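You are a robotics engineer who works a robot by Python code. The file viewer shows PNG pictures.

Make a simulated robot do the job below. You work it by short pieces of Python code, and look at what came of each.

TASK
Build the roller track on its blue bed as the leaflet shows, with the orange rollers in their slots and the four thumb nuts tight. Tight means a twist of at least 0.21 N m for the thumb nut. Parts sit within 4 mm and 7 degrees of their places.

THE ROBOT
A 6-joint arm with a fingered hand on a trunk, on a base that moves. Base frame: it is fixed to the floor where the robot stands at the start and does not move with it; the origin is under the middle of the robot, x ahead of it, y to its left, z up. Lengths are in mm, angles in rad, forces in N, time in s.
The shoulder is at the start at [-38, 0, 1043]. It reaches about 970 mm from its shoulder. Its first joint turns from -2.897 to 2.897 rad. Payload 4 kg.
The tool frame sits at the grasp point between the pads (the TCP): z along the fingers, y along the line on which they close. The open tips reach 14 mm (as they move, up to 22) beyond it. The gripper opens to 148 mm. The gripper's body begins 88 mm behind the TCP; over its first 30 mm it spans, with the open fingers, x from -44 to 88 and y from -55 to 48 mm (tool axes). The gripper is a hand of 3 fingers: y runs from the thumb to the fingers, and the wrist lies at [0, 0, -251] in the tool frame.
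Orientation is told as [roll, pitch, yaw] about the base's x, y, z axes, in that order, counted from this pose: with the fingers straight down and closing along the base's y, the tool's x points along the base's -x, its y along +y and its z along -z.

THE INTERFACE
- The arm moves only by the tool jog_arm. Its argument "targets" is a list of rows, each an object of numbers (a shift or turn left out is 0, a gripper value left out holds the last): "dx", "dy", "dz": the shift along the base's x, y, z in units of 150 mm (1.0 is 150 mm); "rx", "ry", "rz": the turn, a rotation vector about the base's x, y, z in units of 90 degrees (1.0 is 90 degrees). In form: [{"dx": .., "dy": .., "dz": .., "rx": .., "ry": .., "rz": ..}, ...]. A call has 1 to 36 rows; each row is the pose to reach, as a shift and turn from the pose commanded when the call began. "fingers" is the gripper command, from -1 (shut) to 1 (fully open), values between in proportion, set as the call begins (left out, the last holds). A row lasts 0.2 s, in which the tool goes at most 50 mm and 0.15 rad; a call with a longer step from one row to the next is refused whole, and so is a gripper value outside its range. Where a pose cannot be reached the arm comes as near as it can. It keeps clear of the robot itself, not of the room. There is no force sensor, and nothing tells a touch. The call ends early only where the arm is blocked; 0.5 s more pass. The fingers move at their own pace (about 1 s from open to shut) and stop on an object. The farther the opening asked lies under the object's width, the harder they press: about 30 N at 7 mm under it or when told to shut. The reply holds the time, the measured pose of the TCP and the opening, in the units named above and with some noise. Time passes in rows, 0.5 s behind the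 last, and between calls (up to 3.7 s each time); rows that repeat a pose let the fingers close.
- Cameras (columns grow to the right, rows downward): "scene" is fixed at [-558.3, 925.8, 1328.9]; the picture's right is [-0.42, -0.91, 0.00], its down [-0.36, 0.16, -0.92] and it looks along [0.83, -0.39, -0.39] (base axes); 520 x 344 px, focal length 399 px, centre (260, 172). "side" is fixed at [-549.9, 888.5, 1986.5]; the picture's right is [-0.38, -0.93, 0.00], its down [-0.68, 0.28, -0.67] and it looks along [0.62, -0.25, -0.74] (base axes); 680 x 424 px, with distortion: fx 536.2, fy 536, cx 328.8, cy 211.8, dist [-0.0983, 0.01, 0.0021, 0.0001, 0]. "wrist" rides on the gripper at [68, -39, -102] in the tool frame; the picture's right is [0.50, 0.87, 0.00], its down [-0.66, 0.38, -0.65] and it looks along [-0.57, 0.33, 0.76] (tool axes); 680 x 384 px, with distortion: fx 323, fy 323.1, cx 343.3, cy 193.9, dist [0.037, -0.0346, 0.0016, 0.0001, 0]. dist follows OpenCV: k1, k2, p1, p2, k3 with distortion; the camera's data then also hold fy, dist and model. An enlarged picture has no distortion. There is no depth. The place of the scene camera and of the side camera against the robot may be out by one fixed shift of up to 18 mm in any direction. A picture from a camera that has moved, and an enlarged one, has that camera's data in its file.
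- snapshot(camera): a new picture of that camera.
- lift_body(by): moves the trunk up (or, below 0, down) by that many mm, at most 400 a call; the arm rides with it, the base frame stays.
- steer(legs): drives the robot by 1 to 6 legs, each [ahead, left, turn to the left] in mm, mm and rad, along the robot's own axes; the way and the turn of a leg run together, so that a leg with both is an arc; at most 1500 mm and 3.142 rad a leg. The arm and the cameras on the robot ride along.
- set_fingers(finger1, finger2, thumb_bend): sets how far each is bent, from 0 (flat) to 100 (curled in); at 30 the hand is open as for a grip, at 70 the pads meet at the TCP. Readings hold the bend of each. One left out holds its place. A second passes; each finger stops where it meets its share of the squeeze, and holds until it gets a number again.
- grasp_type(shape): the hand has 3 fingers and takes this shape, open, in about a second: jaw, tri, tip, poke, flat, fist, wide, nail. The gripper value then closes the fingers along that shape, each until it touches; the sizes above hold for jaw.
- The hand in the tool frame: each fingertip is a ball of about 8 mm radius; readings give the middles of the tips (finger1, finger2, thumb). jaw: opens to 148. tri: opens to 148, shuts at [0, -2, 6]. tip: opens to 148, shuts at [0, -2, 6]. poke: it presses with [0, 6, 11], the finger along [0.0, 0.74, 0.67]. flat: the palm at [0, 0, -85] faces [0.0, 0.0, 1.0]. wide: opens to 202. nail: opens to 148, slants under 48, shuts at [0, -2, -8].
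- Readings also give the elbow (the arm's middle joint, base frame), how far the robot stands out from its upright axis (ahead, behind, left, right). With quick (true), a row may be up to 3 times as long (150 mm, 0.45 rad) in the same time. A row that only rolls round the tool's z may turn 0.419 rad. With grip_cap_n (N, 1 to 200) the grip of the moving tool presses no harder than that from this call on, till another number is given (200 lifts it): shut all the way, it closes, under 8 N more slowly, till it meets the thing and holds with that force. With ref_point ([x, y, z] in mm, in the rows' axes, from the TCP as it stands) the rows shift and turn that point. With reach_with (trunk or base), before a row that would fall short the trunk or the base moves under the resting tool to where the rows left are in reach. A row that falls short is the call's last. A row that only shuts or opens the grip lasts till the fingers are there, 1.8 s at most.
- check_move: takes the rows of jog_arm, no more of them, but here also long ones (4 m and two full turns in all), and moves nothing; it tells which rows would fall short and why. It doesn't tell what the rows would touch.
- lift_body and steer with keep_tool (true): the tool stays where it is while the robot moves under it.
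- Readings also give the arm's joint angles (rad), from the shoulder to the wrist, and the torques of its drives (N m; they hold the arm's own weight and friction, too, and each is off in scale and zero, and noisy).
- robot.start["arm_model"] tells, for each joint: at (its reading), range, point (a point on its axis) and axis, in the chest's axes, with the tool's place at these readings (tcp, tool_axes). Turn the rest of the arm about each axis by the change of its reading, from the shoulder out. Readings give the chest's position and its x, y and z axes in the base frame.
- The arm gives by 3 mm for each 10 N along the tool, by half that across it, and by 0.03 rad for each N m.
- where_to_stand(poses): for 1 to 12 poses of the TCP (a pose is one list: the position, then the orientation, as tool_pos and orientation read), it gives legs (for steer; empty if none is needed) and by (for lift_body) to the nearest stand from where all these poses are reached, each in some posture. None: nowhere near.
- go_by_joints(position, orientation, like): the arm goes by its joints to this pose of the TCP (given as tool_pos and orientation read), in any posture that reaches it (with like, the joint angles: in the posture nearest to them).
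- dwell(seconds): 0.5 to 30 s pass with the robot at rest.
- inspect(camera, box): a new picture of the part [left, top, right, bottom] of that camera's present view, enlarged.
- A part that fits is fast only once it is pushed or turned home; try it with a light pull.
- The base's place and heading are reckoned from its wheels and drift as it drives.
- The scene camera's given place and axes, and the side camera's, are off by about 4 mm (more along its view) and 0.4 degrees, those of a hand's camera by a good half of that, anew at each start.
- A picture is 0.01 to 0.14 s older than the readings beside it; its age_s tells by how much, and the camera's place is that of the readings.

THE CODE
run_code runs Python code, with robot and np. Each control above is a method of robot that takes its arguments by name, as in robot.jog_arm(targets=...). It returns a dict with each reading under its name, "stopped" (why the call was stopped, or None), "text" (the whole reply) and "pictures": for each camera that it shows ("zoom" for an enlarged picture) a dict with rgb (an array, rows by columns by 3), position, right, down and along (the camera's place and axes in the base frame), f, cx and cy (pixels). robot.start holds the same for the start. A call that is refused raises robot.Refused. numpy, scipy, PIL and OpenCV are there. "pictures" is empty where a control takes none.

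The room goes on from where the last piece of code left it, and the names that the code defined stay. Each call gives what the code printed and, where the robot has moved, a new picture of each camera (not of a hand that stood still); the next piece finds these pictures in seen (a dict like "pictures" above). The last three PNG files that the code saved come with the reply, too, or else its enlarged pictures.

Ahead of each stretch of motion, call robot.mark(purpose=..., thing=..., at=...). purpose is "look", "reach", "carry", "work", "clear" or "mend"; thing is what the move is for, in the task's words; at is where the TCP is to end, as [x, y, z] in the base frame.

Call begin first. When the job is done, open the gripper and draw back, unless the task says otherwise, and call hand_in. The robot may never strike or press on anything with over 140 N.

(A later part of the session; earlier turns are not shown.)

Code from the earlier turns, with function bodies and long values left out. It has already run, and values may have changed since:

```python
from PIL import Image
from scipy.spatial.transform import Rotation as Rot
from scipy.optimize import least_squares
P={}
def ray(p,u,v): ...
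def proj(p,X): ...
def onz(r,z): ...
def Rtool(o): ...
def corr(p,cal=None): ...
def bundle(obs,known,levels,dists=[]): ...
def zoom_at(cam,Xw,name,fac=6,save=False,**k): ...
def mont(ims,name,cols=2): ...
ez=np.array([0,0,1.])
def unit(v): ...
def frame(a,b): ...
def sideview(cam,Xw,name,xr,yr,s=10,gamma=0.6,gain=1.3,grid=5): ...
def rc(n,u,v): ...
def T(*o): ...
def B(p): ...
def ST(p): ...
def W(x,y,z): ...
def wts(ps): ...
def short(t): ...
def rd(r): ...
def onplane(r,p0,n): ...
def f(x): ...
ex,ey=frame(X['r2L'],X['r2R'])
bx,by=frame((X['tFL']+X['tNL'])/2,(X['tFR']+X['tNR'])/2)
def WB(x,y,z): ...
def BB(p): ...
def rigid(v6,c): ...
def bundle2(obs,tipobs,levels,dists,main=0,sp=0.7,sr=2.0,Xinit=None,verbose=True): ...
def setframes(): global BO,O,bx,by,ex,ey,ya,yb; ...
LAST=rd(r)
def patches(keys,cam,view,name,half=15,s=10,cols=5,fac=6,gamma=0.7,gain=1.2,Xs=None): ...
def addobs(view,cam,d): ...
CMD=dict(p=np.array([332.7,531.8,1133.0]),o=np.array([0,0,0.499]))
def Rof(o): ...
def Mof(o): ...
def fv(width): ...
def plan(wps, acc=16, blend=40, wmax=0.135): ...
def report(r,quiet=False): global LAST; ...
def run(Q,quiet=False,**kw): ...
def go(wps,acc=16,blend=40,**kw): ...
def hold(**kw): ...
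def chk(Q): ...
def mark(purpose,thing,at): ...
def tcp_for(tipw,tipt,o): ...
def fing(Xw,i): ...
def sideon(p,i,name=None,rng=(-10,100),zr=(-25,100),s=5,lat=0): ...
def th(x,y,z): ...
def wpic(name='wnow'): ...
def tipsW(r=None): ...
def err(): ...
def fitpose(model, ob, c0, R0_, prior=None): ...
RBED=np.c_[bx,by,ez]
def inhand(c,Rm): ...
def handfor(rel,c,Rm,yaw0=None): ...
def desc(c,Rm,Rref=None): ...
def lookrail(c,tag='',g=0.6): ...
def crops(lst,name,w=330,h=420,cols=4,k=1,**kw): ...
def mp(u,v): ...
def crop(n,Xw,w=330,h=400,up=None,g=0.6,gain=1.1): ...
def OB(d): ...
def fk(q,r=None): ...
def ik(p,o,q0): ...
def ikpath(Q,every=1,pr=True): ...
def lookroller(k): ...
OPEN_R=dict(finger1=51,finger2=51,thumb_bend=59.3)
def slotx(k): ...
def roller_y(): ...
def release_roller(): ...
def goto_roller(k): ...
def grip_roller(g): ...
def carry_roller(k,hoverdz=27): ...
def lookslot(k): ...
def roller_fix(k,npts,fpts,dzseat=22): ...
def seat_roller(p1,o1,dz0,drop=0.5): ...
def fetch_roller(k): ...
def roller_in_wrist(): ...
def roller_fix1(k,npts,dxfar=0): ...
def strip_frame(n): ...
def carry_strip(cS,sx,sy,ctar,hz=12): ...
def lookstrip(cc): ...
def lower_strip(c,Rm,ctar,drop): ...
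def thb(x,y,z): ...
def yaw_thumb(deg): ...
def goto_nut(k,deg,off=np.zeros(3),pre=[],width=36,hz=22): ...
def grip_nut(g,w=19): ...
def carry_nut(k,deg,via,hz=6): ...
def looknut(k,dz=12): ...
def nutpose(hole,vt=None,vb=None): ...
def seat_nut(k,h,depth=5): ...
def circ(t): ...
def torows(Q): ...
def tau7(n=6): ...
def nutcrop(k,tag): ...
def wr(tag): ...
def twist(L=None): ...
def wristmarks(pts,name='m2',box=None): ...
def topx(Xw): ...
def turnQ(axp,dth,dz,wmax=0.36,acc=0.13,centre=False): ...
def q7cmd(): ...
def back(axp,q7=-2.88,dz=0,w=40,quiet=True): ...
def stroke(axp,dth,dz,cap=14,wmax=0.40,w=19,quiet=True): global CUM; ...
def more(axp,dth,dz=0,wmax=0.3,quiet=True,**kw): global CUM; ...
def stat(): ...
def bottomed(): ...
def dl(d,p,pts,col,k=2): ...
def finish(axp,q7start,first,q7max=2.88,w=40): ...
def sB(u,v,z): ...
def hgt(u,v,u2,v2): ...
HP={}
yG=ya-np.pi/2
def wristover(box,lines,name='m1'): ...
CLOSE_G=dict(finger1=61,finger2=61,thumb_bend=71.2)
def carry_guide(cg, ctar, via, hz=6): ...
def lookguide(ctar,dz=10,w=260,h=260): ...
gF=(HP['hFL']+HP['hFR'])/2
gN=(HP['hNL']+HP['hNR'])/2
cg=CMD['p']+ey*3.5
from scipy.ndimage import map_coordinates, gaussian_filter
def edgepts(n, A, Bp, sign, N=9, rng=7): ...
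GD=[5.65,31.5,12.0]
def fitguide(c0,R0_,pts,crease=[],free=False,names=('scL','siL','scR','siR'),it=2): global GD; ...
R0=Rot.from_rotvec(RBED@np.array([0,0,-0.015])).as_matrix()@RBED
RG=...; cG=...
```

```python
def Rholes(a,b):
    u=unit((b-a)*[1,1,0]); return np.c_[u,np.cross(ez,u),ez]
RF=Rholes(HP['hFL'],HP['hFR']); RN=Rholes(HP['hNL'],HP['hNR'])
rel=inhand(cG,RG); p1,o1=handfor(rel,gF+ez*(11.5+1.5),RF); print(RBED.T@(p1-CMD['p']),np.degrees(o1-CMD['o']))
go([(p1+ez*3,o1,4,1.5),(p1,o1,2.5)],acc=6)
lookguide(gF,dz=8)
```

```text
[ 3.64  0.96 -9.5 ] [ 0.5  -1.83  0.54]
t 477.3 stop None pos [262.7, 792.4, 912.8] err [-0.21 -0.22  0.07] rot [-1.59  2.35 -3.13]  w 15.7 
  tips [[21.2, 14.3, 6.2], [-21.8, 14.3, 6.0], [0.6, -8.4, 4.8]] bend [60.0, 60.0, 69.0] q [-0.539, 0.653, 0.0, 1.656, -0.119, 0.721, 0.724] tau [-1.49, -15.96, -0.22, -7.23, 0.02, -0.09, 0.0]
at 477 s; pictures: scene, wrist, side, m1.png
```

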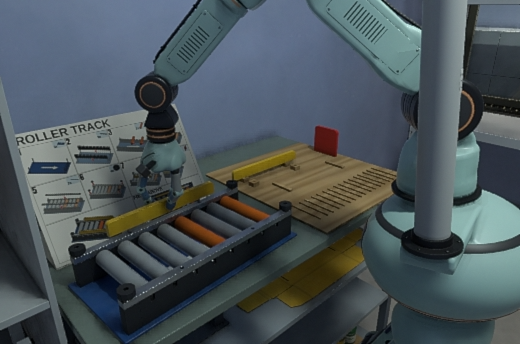

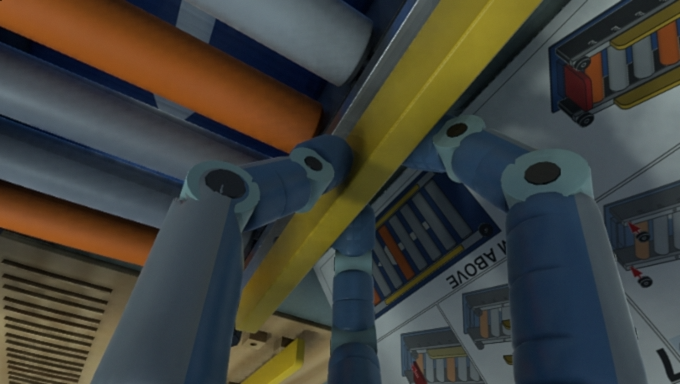

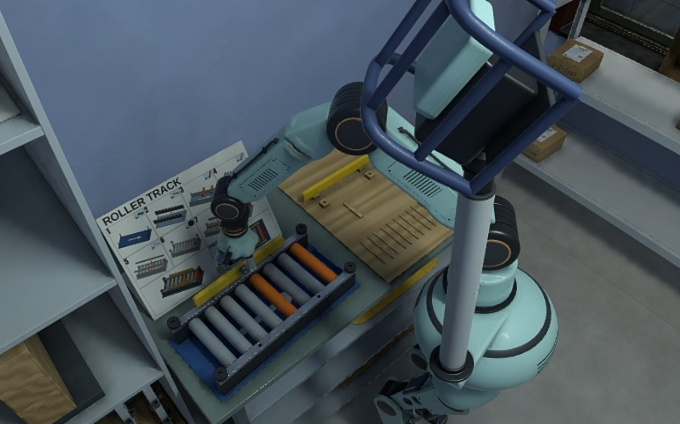

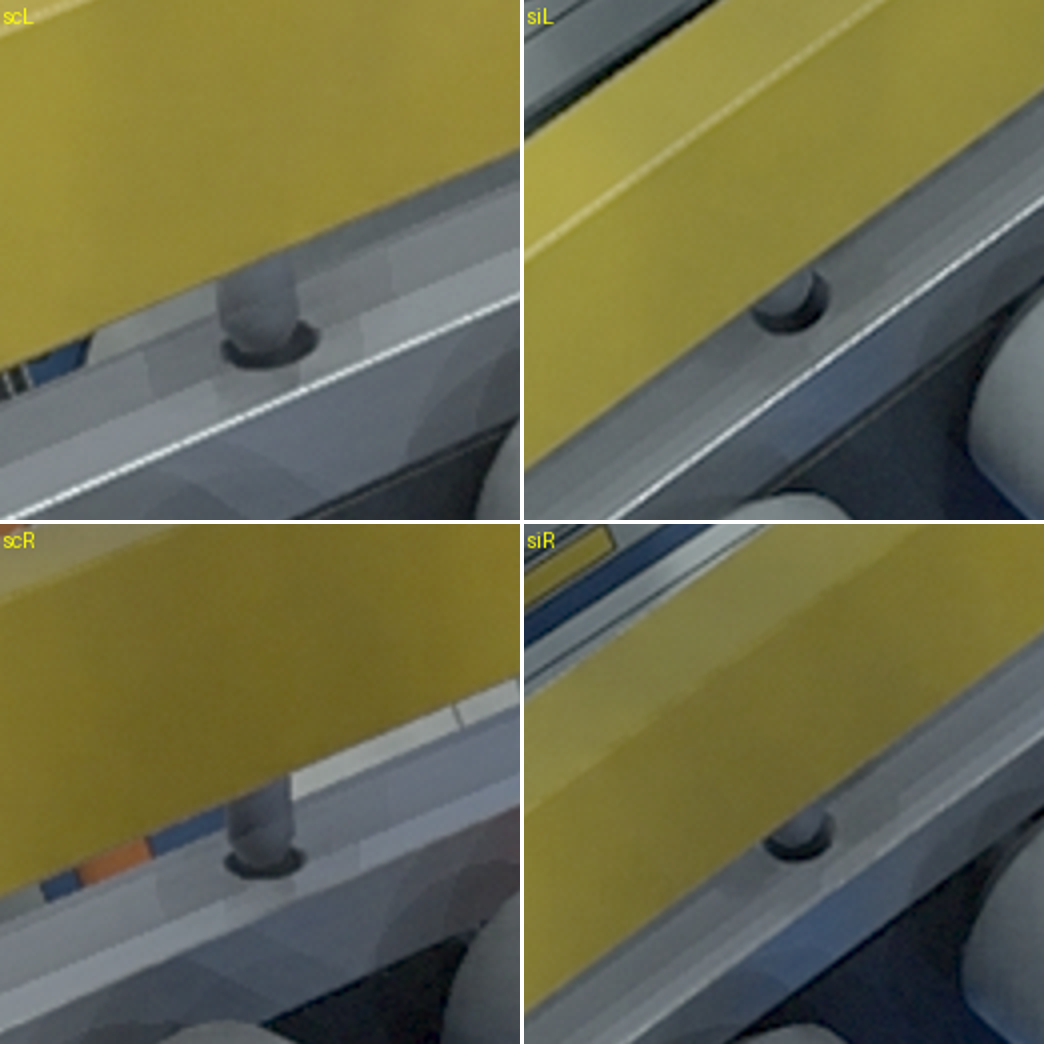

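```python
p0=CMD['p'].copy(); sh=bx*0.4-by*0.2; pe=p0+sh-ez*14.2
go([(p0+sh-ez*3,None,2.5,0.5),(pe,None,3.5)],acc=6)
lookguide(gF,dz=4)
```

```text
t 478.6 stop None pos [263.1, 792.2, 900.5] err [0.23 0.03 1.97] rot [-0.81  0.51 -0.12]  w 15.8 
  tips [[21.4, 13.3, 6.3], [-21.8, 14.3, 6.0], [0.6, -8.4, 4.8]] bend [61.0, 60.0, 69.0] q [-0.538, 0.675, 0.0, 1.656, -0.122, 0.696, 0.726] tau [-1.21, -14.19, 0.51, -5.85, -0.01, -0.24, 0.05]
at 479 s; pictures: scene, wrist, side, m1.png
```

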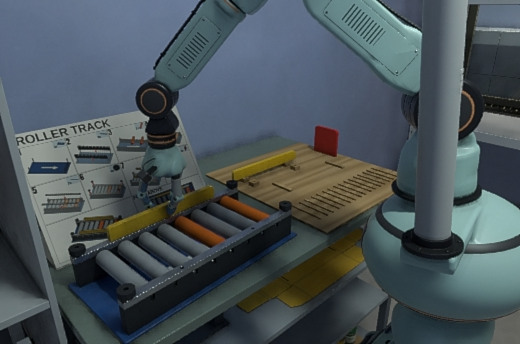

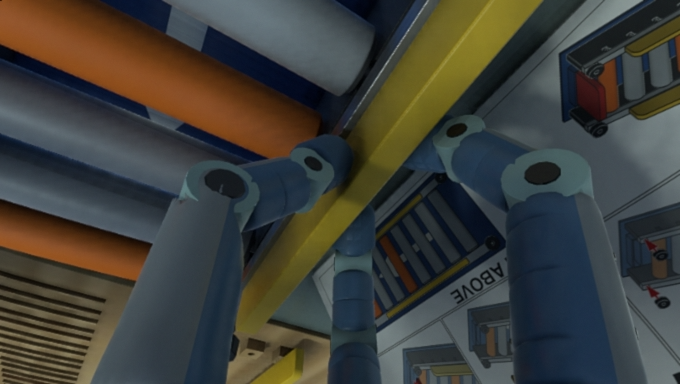

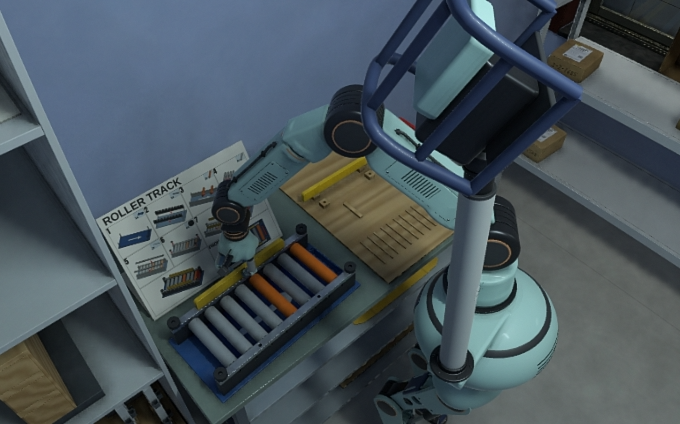

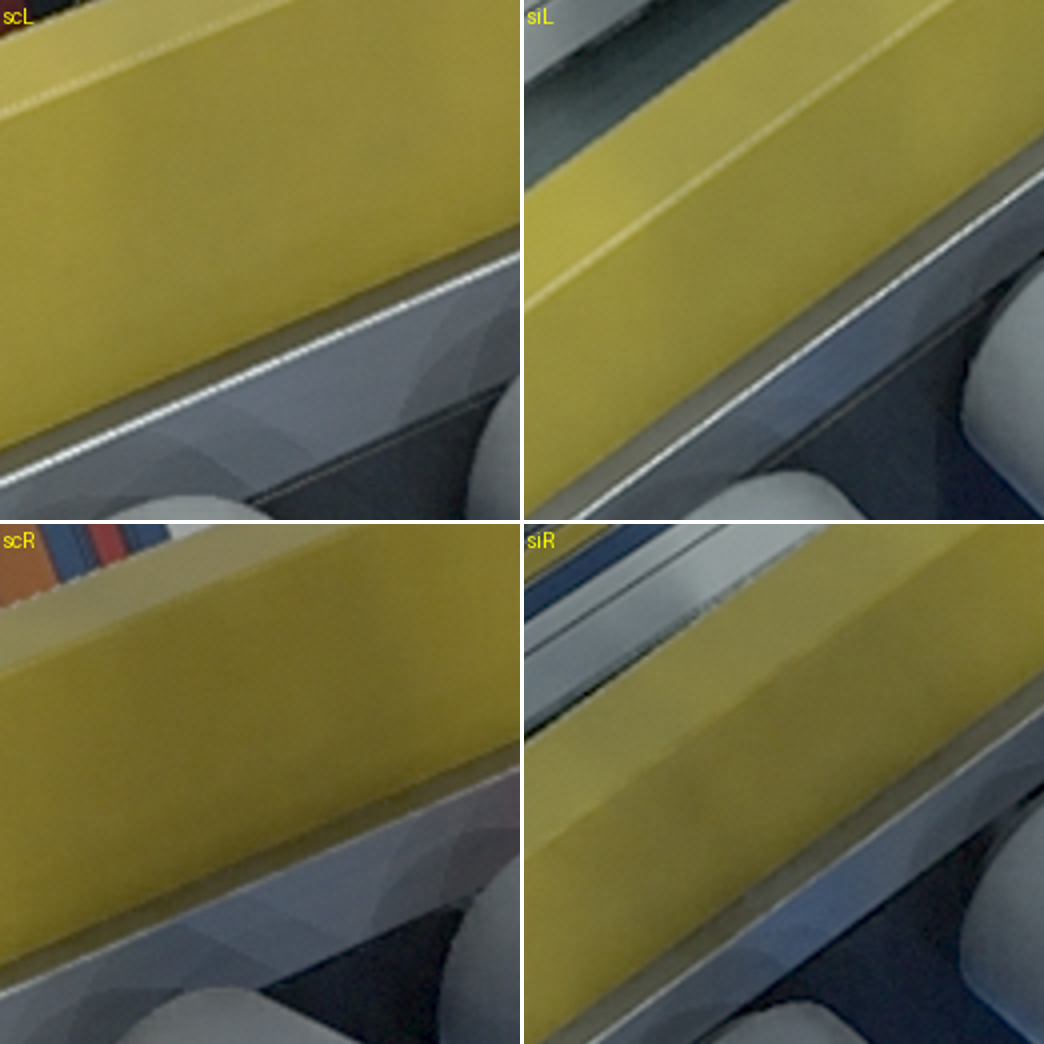

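```python
def lineyz(a,b,x):
    # a,b: two montage points of one edge in each of two cameras -> its y,z at bed x
    A=[];bb=[]
    for seg in(a,b):
        (o,d1),(_,d2)=rc(*mp(*seg[0])),rc(*mp(*seg[1])); n=unit(np.cross(d1,d2)); A.append([n@by,n@ez]); bb.append(n@(o-WB(x,0,0)))
    return np.round(np.linalg.solve(A,bb),2)
print('L bottom',lineyz([(0,450),(519,222)],[(524,516),(1043,135)],-94),'top',lineyz([(0,115),(285,0)],[(524,307),(952,0)],-94))
print('R bottom',lineyz([(0,967),(519,742)],[(536,1043),(1043,671)],94),'top',lineyz([(0,675),(372,524)],[(524,862),(985,524)],94))
```

```text
L bottom [ 84.97 876.59] top [ 85.34 907.21]
R bottom [ 85.37 875.91] top [ 84.55 907.5 ]
at 479 s; pictures: none, as the robot has not moved
```

```python
p0=CMD['p'].copy()
mark('work','yellow guide',p0-ez*2)
go([(p0-ez*3,None,2.5)],acc=6)
p0=CMD['p'].copy()
mark('clear','yellow guide',p0+ez*40)
report(robot.set_fingers(**OPEN_R))
gG=W(125.5,-65.5-3.4,848.5); hov=gG+ez*28
Q=plan([(p0+ez*24,None,10,5),(p0+ez*55+ex*8,None,28),(W(-80,-160,945),[0,0,yG],45),(hov+ez*32-ex*14-ey*5,[0,0,yG],45),(hov,[0,0,yG],14)],blend=45); q=ikpath(Q,pr=False); print(len(Q),q[-1])
mark('reach','yellow guide',gG); run(Q)
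wristover([100,0,600,282],[[W(x,y,853) for x in np.linspace(-10,255,8)] for y in(-71,-60)],'m2')
lookguide(gF,dz=4)
```

```text
t 479.4 stop None pos [263.6, 792.5, 900.1] err [0.73 0.33 4.57] rot [-0.02 -1.33 -1.11]  w 17.4 
  tips [[21.9, 14.0, 7.3], [-22.2, 15.2, 7.6], [-0.1, -9.0, 7.2]] bend [60.0, 60.0, 70.0] q [-0.538, 0.675, 0.0, 1.658, -0.124, 0.693, 0.728] tau [-1.27, -11.76, 0.46, -4.61, 0.3, -0.05, -0.04]
t 480.5 stop None pos [263.8, 791.5, 894.7] err [ 0.93 -0.67 -0.83] rot [ 0.26  3.13 -3.13]  w 48.2 
  tips [[37.9, 22.1, 6.4], [-37.4, 21.5, 6.2], [0.0, -29.5, 6.7]] bend [51.0, 51.0, 59.0] q [-0.536, 0.681, 0.0, 1.662, -0.122, 0.686, 0.726] tau [-1.21, -16.28, 0.16, -6.74, 0.13, -0.06, -0.01]
17 [ 0.35  0.76  0.    1.55  0.06  0.73 -0.22]
t 484.3 stop None pos [541.4, 406.3, 878.4] err [ 1.59 -1.4   1.9 ] rot [ 0.    0.   -1.06]  w 48.1 
  tips [[37.9, 22.1, 6.4], [-37.4, 21.5, 6.2], [0.4, -28.4, 5.9]] bend [51.0, 51.0, 59.0] q [0.354, 0.759, 0.0, 1.545, 0.056, 0.735, -0.216] tau [-0.3, -17.35, 0.13, -6.85, 0.03, 0.03, 0.1]
at 484 s; pictures: scene, wrist, side, m2.png, m1.png
```

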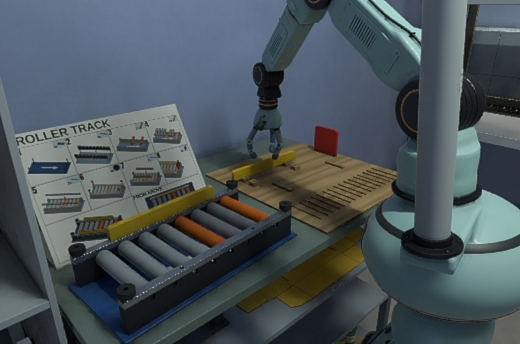

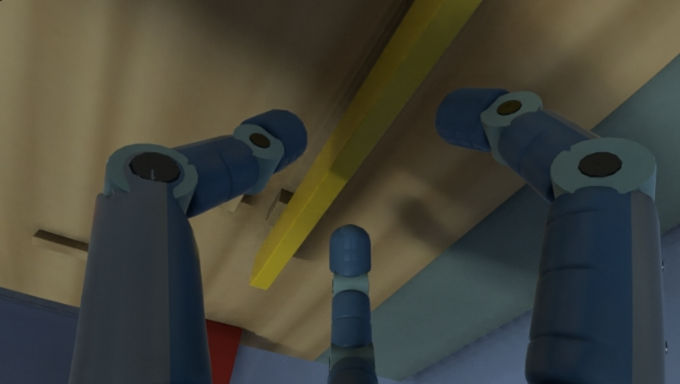

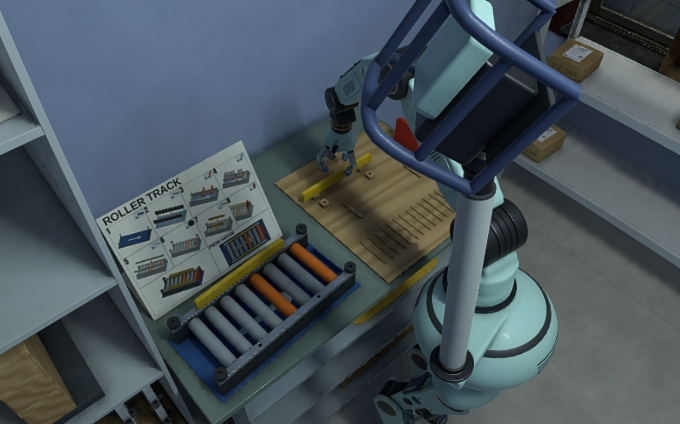

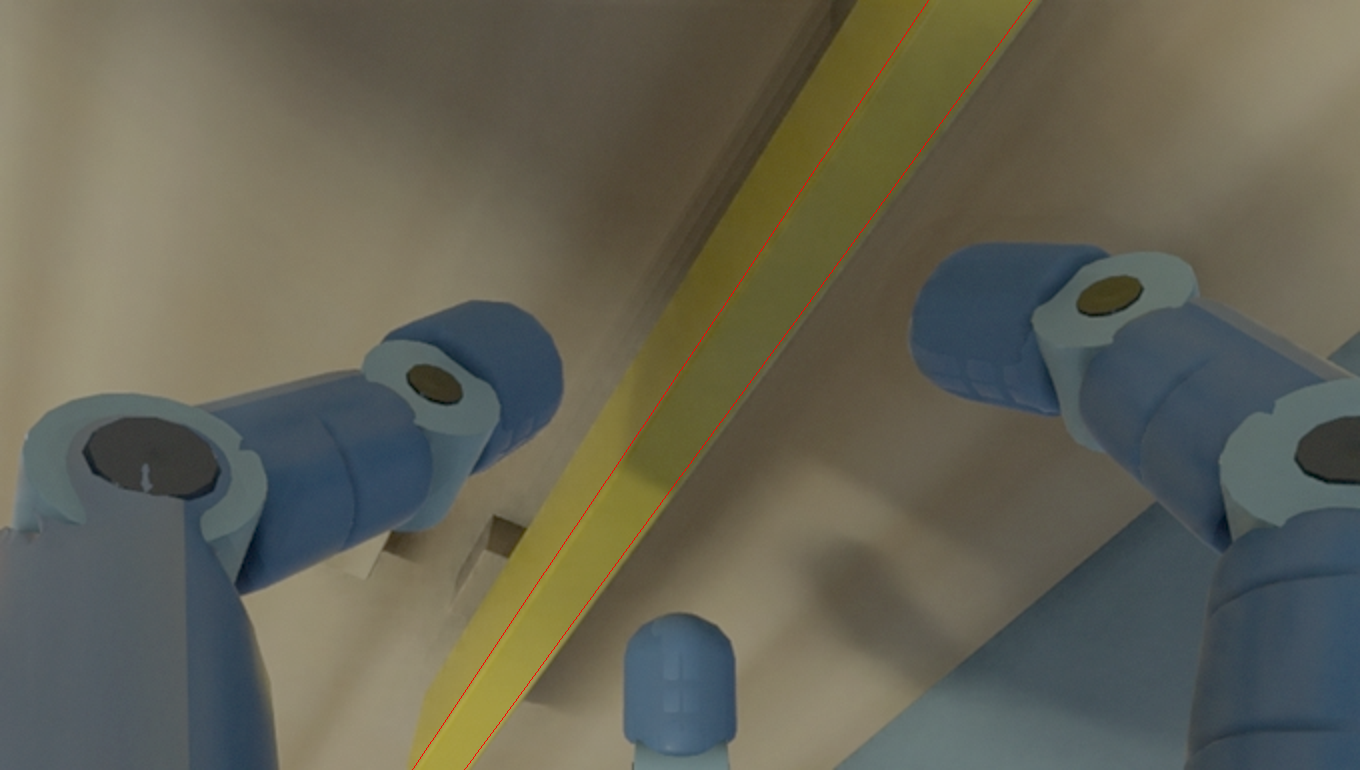

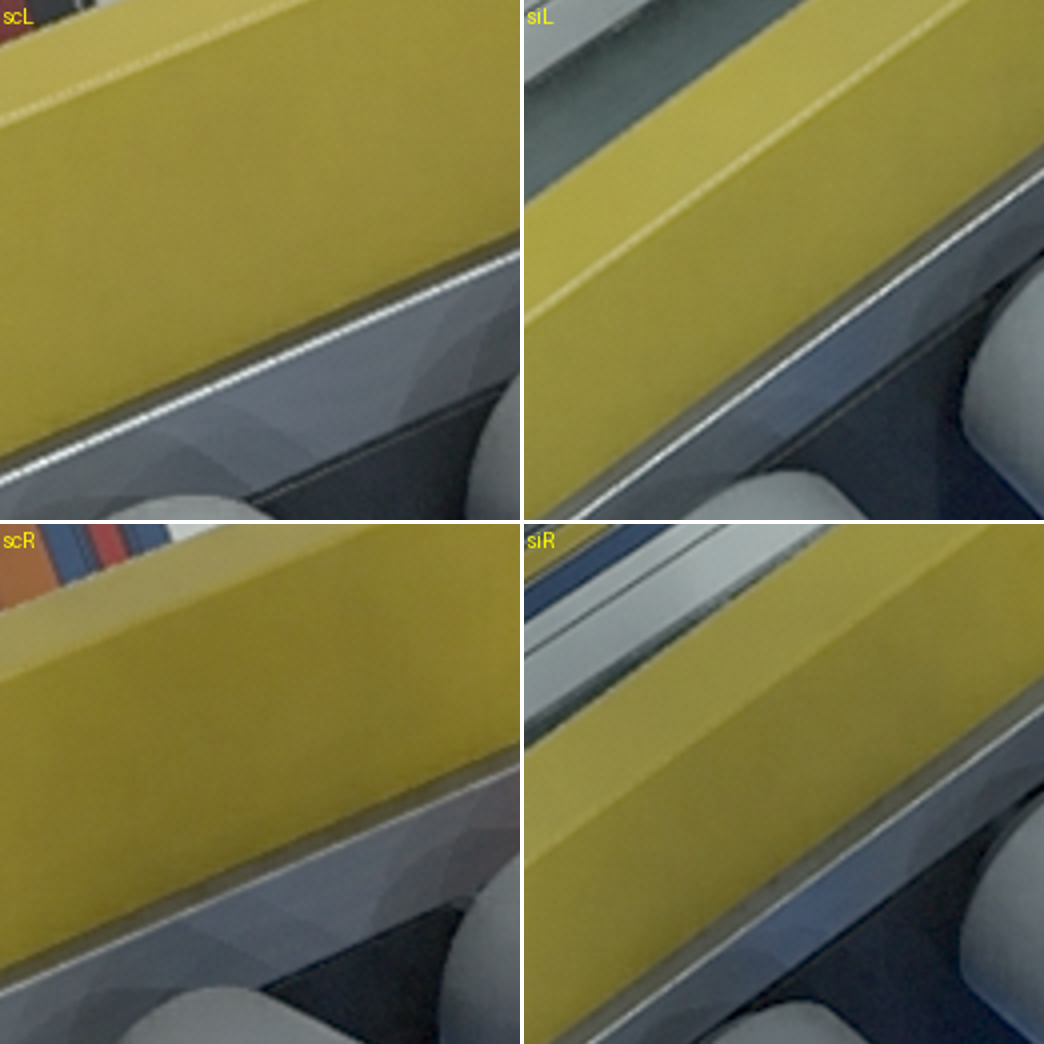

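```python
gG=gG-ex*5
go([(gG+ez*19,None,8,3),(gG,None,7)])
assert err()[2]<3
report(robot.set_fingers(**CLOSE_G))
t=np.array(LAST['fingertips']); yc=((t[0,1]+t[1,1])/2+t[2,1])/2; print(yc)
assert 20<(t[0,1]+t[1,1])/2-t[2,1]<27
cg=CMD['p']+ey*yc; cg[2]=821.5
carry_guide(cg,gN,W(-70,-265,953),hz=3)
lookguide(gN)
crops([(n,gN+bx*s+ez*22) for n,s in[('scL',-94),('siL',-94),('scR',94),('siR',94)]],'m1',w=300,h=340,k=2,cols=2,g=0.6,gain=1.1)
```

```text
t 485.5 stop None pos [538.7, 413.6, 849.3] err [0.48 1.16 0.8 ] rot [-1.9  -0.64 -1.06]  w 48.1 
  tips [[37.9, 22.1, 6.4], [-37.4, 21.5, 6.2], [0.4, -28.4, 5.9]] bend [51.0, 51.0, 59.0] q [0.34, 0.81, 0.0, 1.543, 0.056, 0.686, -0.206] tau [0.28, -17.18, -0.31, -6.14, 0.11, -0.02, -0.04]
t 486.8 stop None pos [538.6, 413.5, 849.4] err [0.38 1.06 0.9 ] rot [ 0.    0.   -1.06]  w 16.5 
  tips [[22.6, 15.2, 7.5], [-22.0, 14.5, 6.1], [0.6, -8.1, 6.5]] bend [60.0, 60.0, 70.0] q [0.34, 0.81, 0.0, 1.543, 0.058, 0.686, -0.208] tau [0.38, -17.38, 0.75, -6.61, 0.18, -0.03, -0.07]
3.375
rows 23 2.278907003816658 0.5186527216131508
t 491.8 stop None pos [93.9, 725.7, 919.6] err [ 0.29 -0.32  0.44] rot [-1.85 -0.76 -3.72]  w 15.6 
  tips [[21.0, 15.4, 6.9], [-21.2, 14.3, 6.2], [0.6, -8.1, 6.5]] bend [60.0, 60.0, 70.0] q [-0.799, 0.433, 0.0, 2.117, -0.162, 0.518, 1.047] tau [-1.47, -12.74, 0.19, -5.79, 0.09, -0.13, -0.08]
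at 492 s; pictures: scene, wrist, side, m1.png
```

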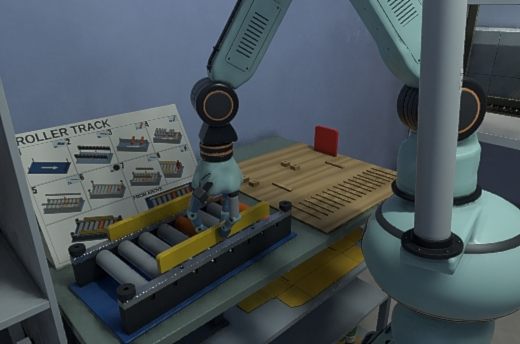

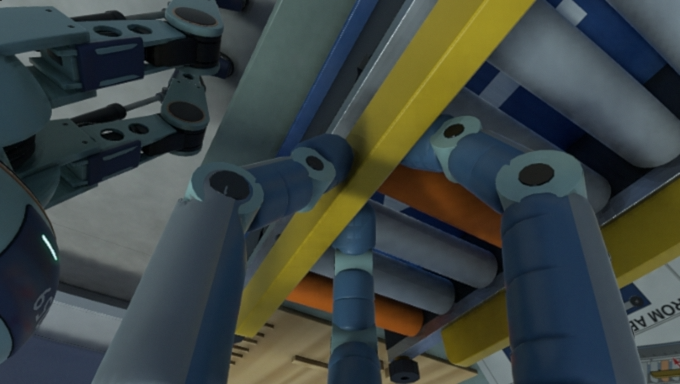

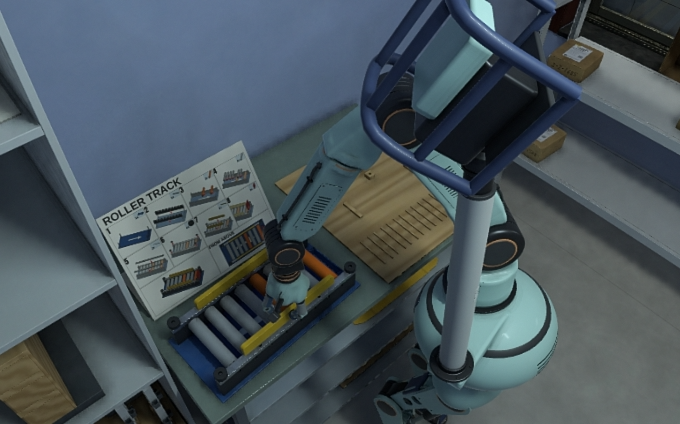

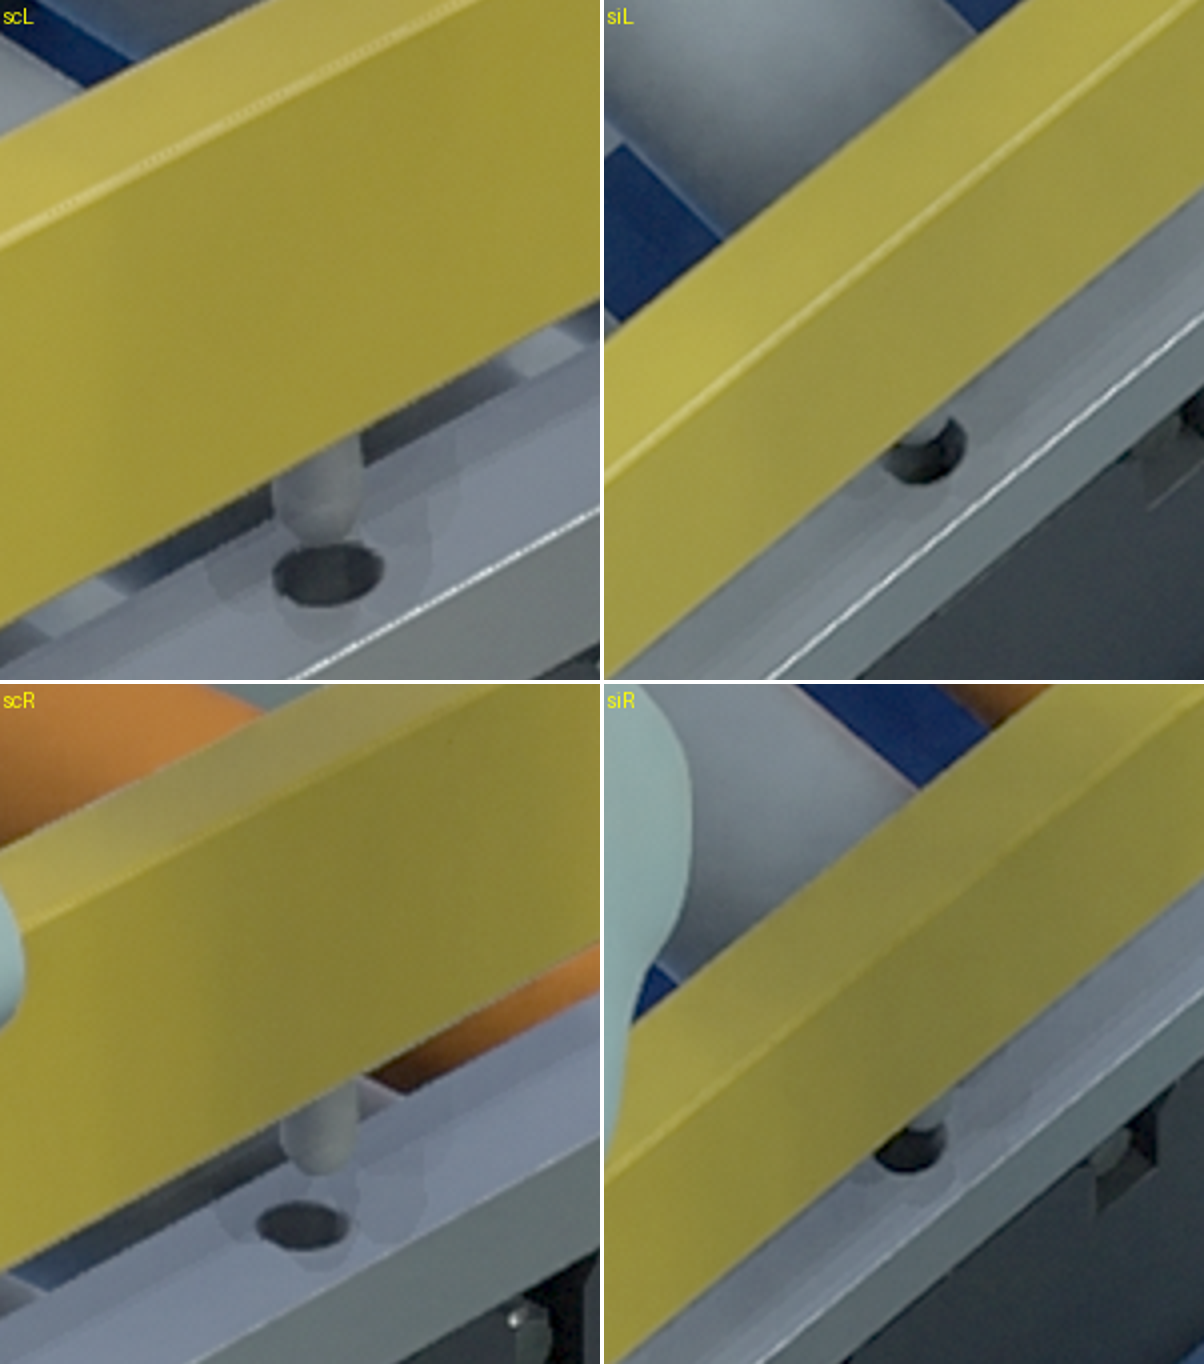

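```python
def edgepts(n,A,Bp,sign,N=9,rng=7):
    a=P[n]['rgb'].astype(float); ym=gaussian_filter(np.clip((np.minimum(a[...,0],a[...,1])-a[...,2]-0.8*np.abs(a[...,0]-a[...,1]))/(a.sum(2)/3+15),0,2),0.7); out=[]
    for t in np.linspace(0.05,0.95,N):
        u,v=A+(Bp-A)*t; vs=np.arange(v-rng,v+rng,0.1)
        if not(3<u<a.shape[1]-3 and rng<v<a.shape[0]-rng): continue
        s=np.mean([map_coordinates(ym,[vs-0.5+du*(Bp-A)[1]/(Bp-A)[0],np.full_like(vs,u-0.5+du)],order=1) for du in(-2,-1,0,1,2)],0)
        gr=gaussian_filter(np.gradient(s),4)*sign; out.append((u,vs[np.argmax(gr)]))
    return out
cG,RG=fitguide(gN+ez*17,RBED,[(-94,0,(322,533)),(-94,4,(317,495)),(-94,0,(922,428)),(94,0,(320,1167)),(94,4,(319,1135)),(94,0,(924,1118))],crease=[(0,243),(480,0),(604,478),(1185,0),(30,930),(530,684),(604,1180)],it=3)
print(BB(HP['hNL']),BB(HP['hNR']))
rel=inhand(cG,RG); p1,o1=handfor(rel,gN+ez*(11.5+1.2),RN); print(RBED.T@(p1-CMD['p']),np.degrees(o1-CMD['o']))
assert np.linalg.norm(p1-CMD['p'])<9 and np.abs(np.degrees(o1-CMD['o'])).max()<5
go([(p1+ez*1.5,o1,3,1),(p1,o1,2.5)],acc=6)
lookguide(gN,dz=8)
```

```text
rms 0.37 [-0.33  0.02 -0.27  0.    0.7   0.31 -0.    0.09  0.16  0.    0.43  0.38] dims [ 5.73 31.29 11.48]
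bed xyz [ -0.29 -91.57 892.8 ]  roll,pitch,yaw deg [-1.75 -1.04 -0.83]
tip [-94.06 -90.59 879.6 ]
tip [ 93.89 -93.26 883.06]
[-94.12 -90.71 875.69] [ 93.93 -90.92 875.64]
[ 0.71 -0.04 -4.54] [ 1.64 -1.2   0.77]
t 493.0 stop None pos [93.7, 725.4, 915.3] err [-0.14  0.06  0.68] rot [-2.82  1.65 -2.32]  w 15.6 
  tips [[21.0, 15.4, 6.9], [-21.2, 14.3, 6.2], [0.6, -8.1, 6.5]] bend [60.0, 60.0, 70.0] q [-0.805, 0.428, 0.0, 2.147, -0.204, 0.468, 1.075] tau [-1.0, -12.18, 0.58, -5.39, 0.0, -0.11, 0.03]
at 493 s; pictures: scene, wrist, side, m1.png
```

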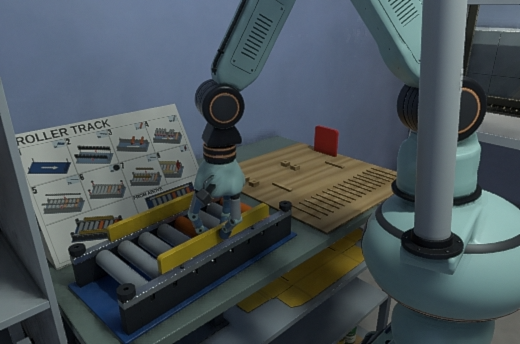

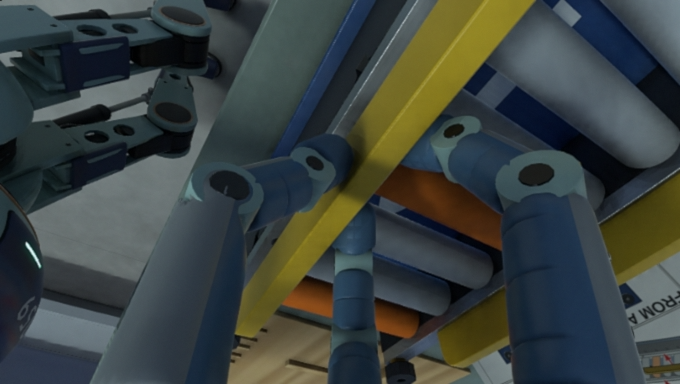

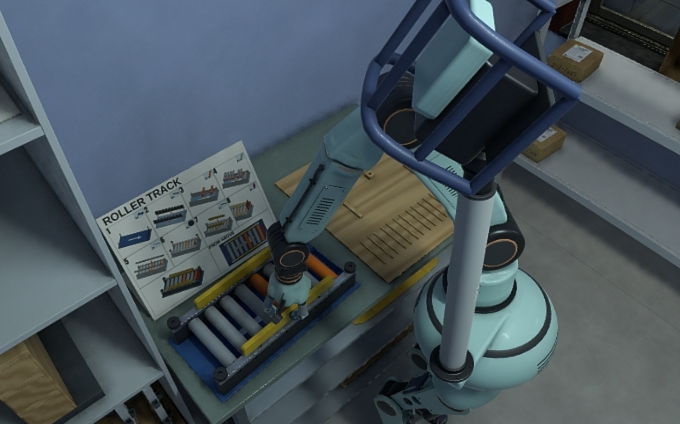

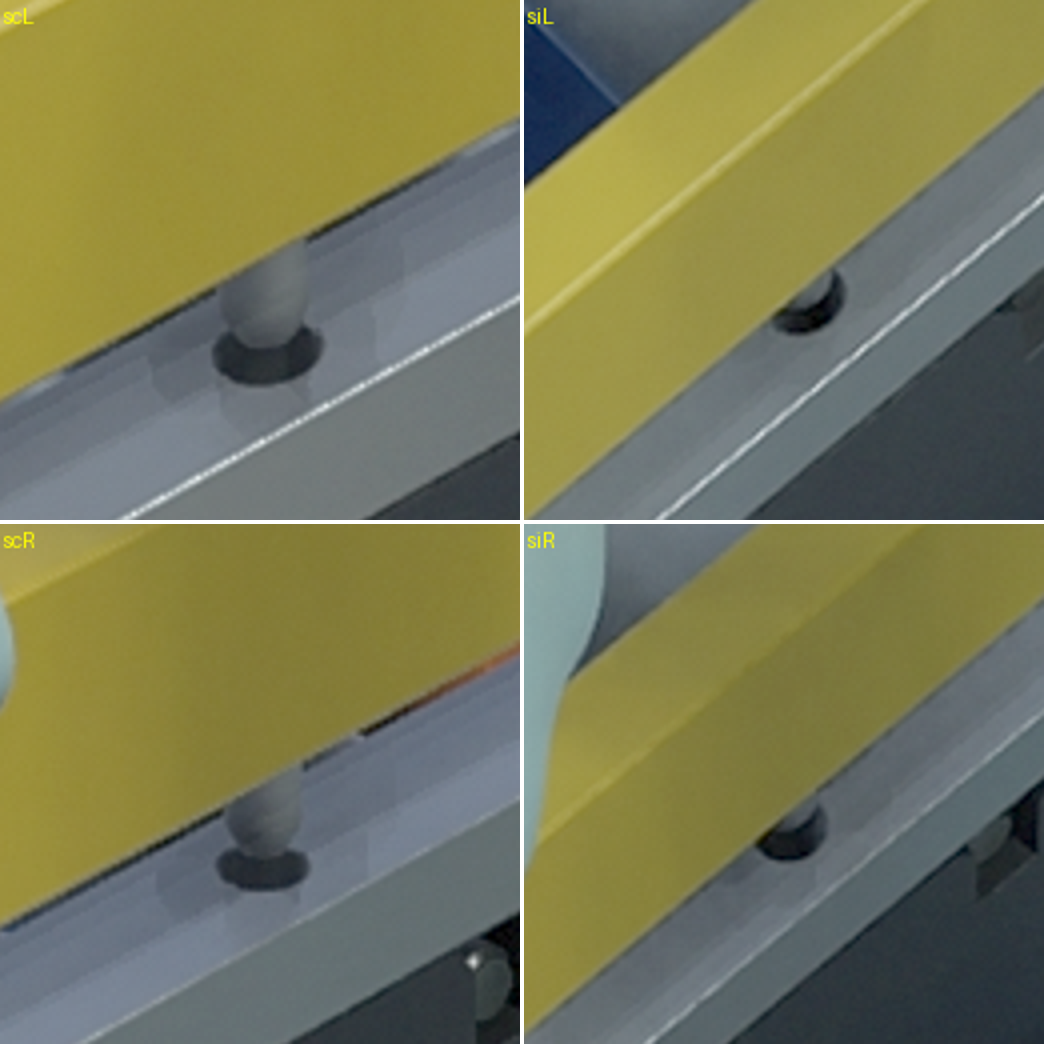

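```python
p0=CMD['p'].copy(); pe=p0-ez*16.8
go([(p0-ez*3.5,None,2.5,0.5),(pe,None,3.5)],acc=6)
lookguide(gN,dz=4)
```

```text
t 494.7 stop None pos [94.3, 725.7, 901.2] err [0.46 0.36 3.38] rot [-2.82  1.65 -0.32]  w 17.2 
  tips [[21.9, 15.0, 5.5], [-21.6, 13.9, 6.4], [0.0, -9.2, 6.4]] bend [60.0, 60.0, 69.0] q [-0.801, 0.466, 0.0, 2.147, -0.222, 0.433, 1.091] tau [-1.69, -10.21, 0.08, -4.5, 0.19, -0.07, -0.04]
at 495 s; pictures: scene, wrist, side, m1.png
```

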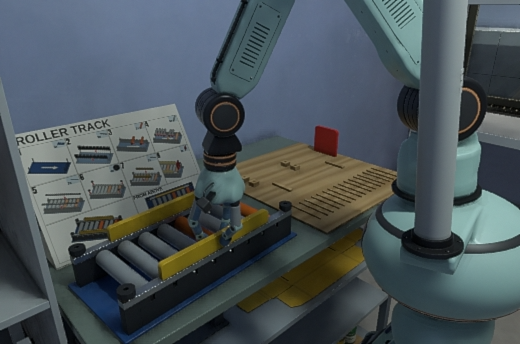

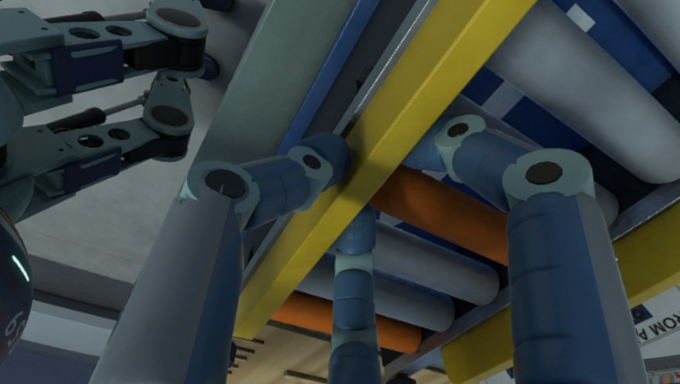

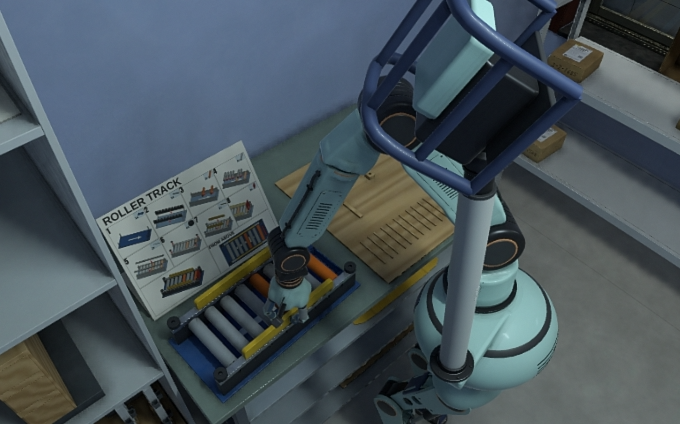

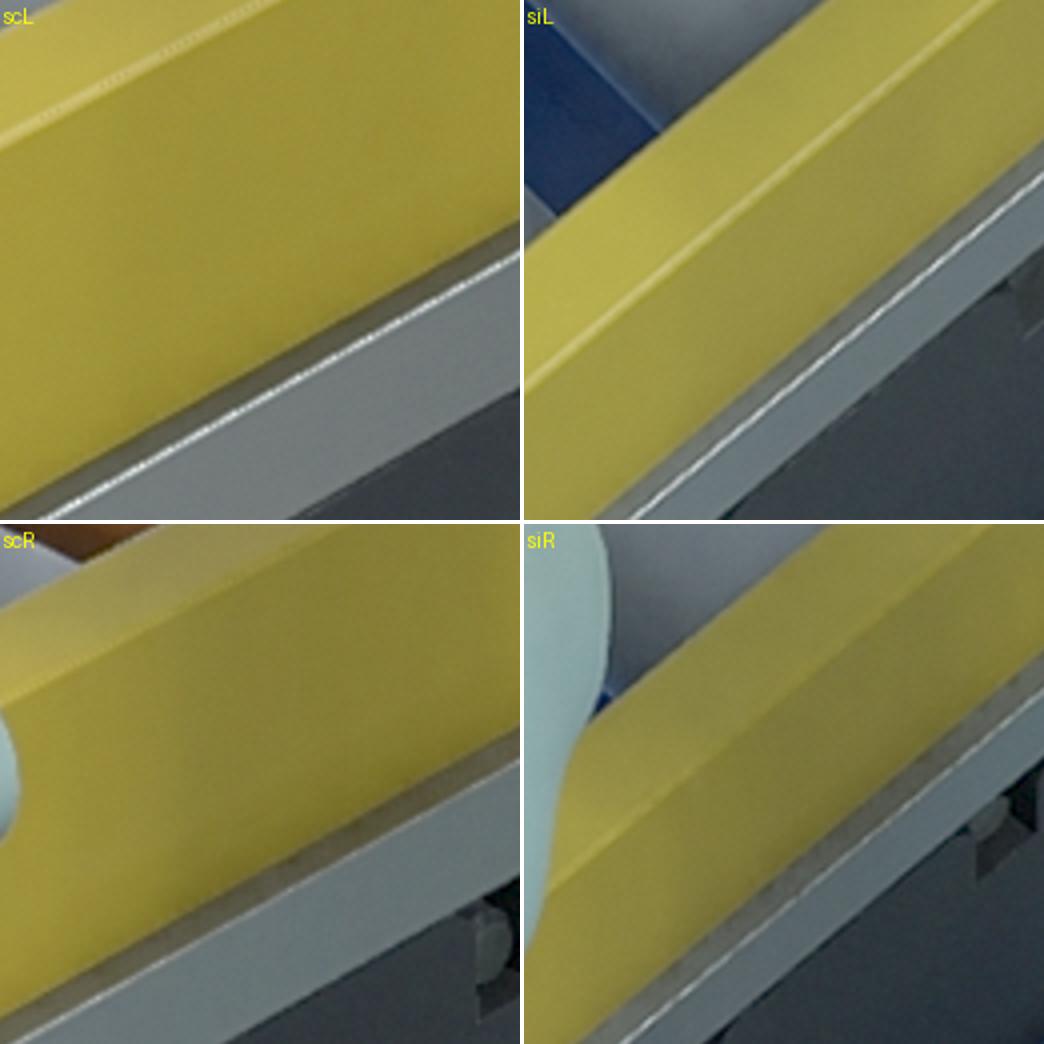

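```python
print('L bottom',lineyz([(0,512),(519,218)],[(594,519),(1043,140)],-94),'top',lineyz([(0,143),(275,0)],[(524,388),(998,0)],-94))
print('R bottom',lineyz([(0,1018),(519,727)],[(577,1043),(1043,653)],94))
zoom_at('scene',W(404,-88,860),'rd',fac=6)
ims=[]
for n in['rd','rdside','pkside','pkscene']:
    p=P[n]; im=Image.fromarray((255*(p['rgb']/255.)**0.6).astype('uint8')); im=im.resize((im.width*2,im.height*2),Image.BICUBIC); ims.append(im)
ims[0].save('m1.png'); ims[1].save('m2.png'); ims[2].save('m3.png')
```

```text
L bottom [-97.   876.62] top [-96.75 907.08]
R bottom [-96.71 876.53]
at 495 s; pictures: m1.png, m2.png, m3.png
```

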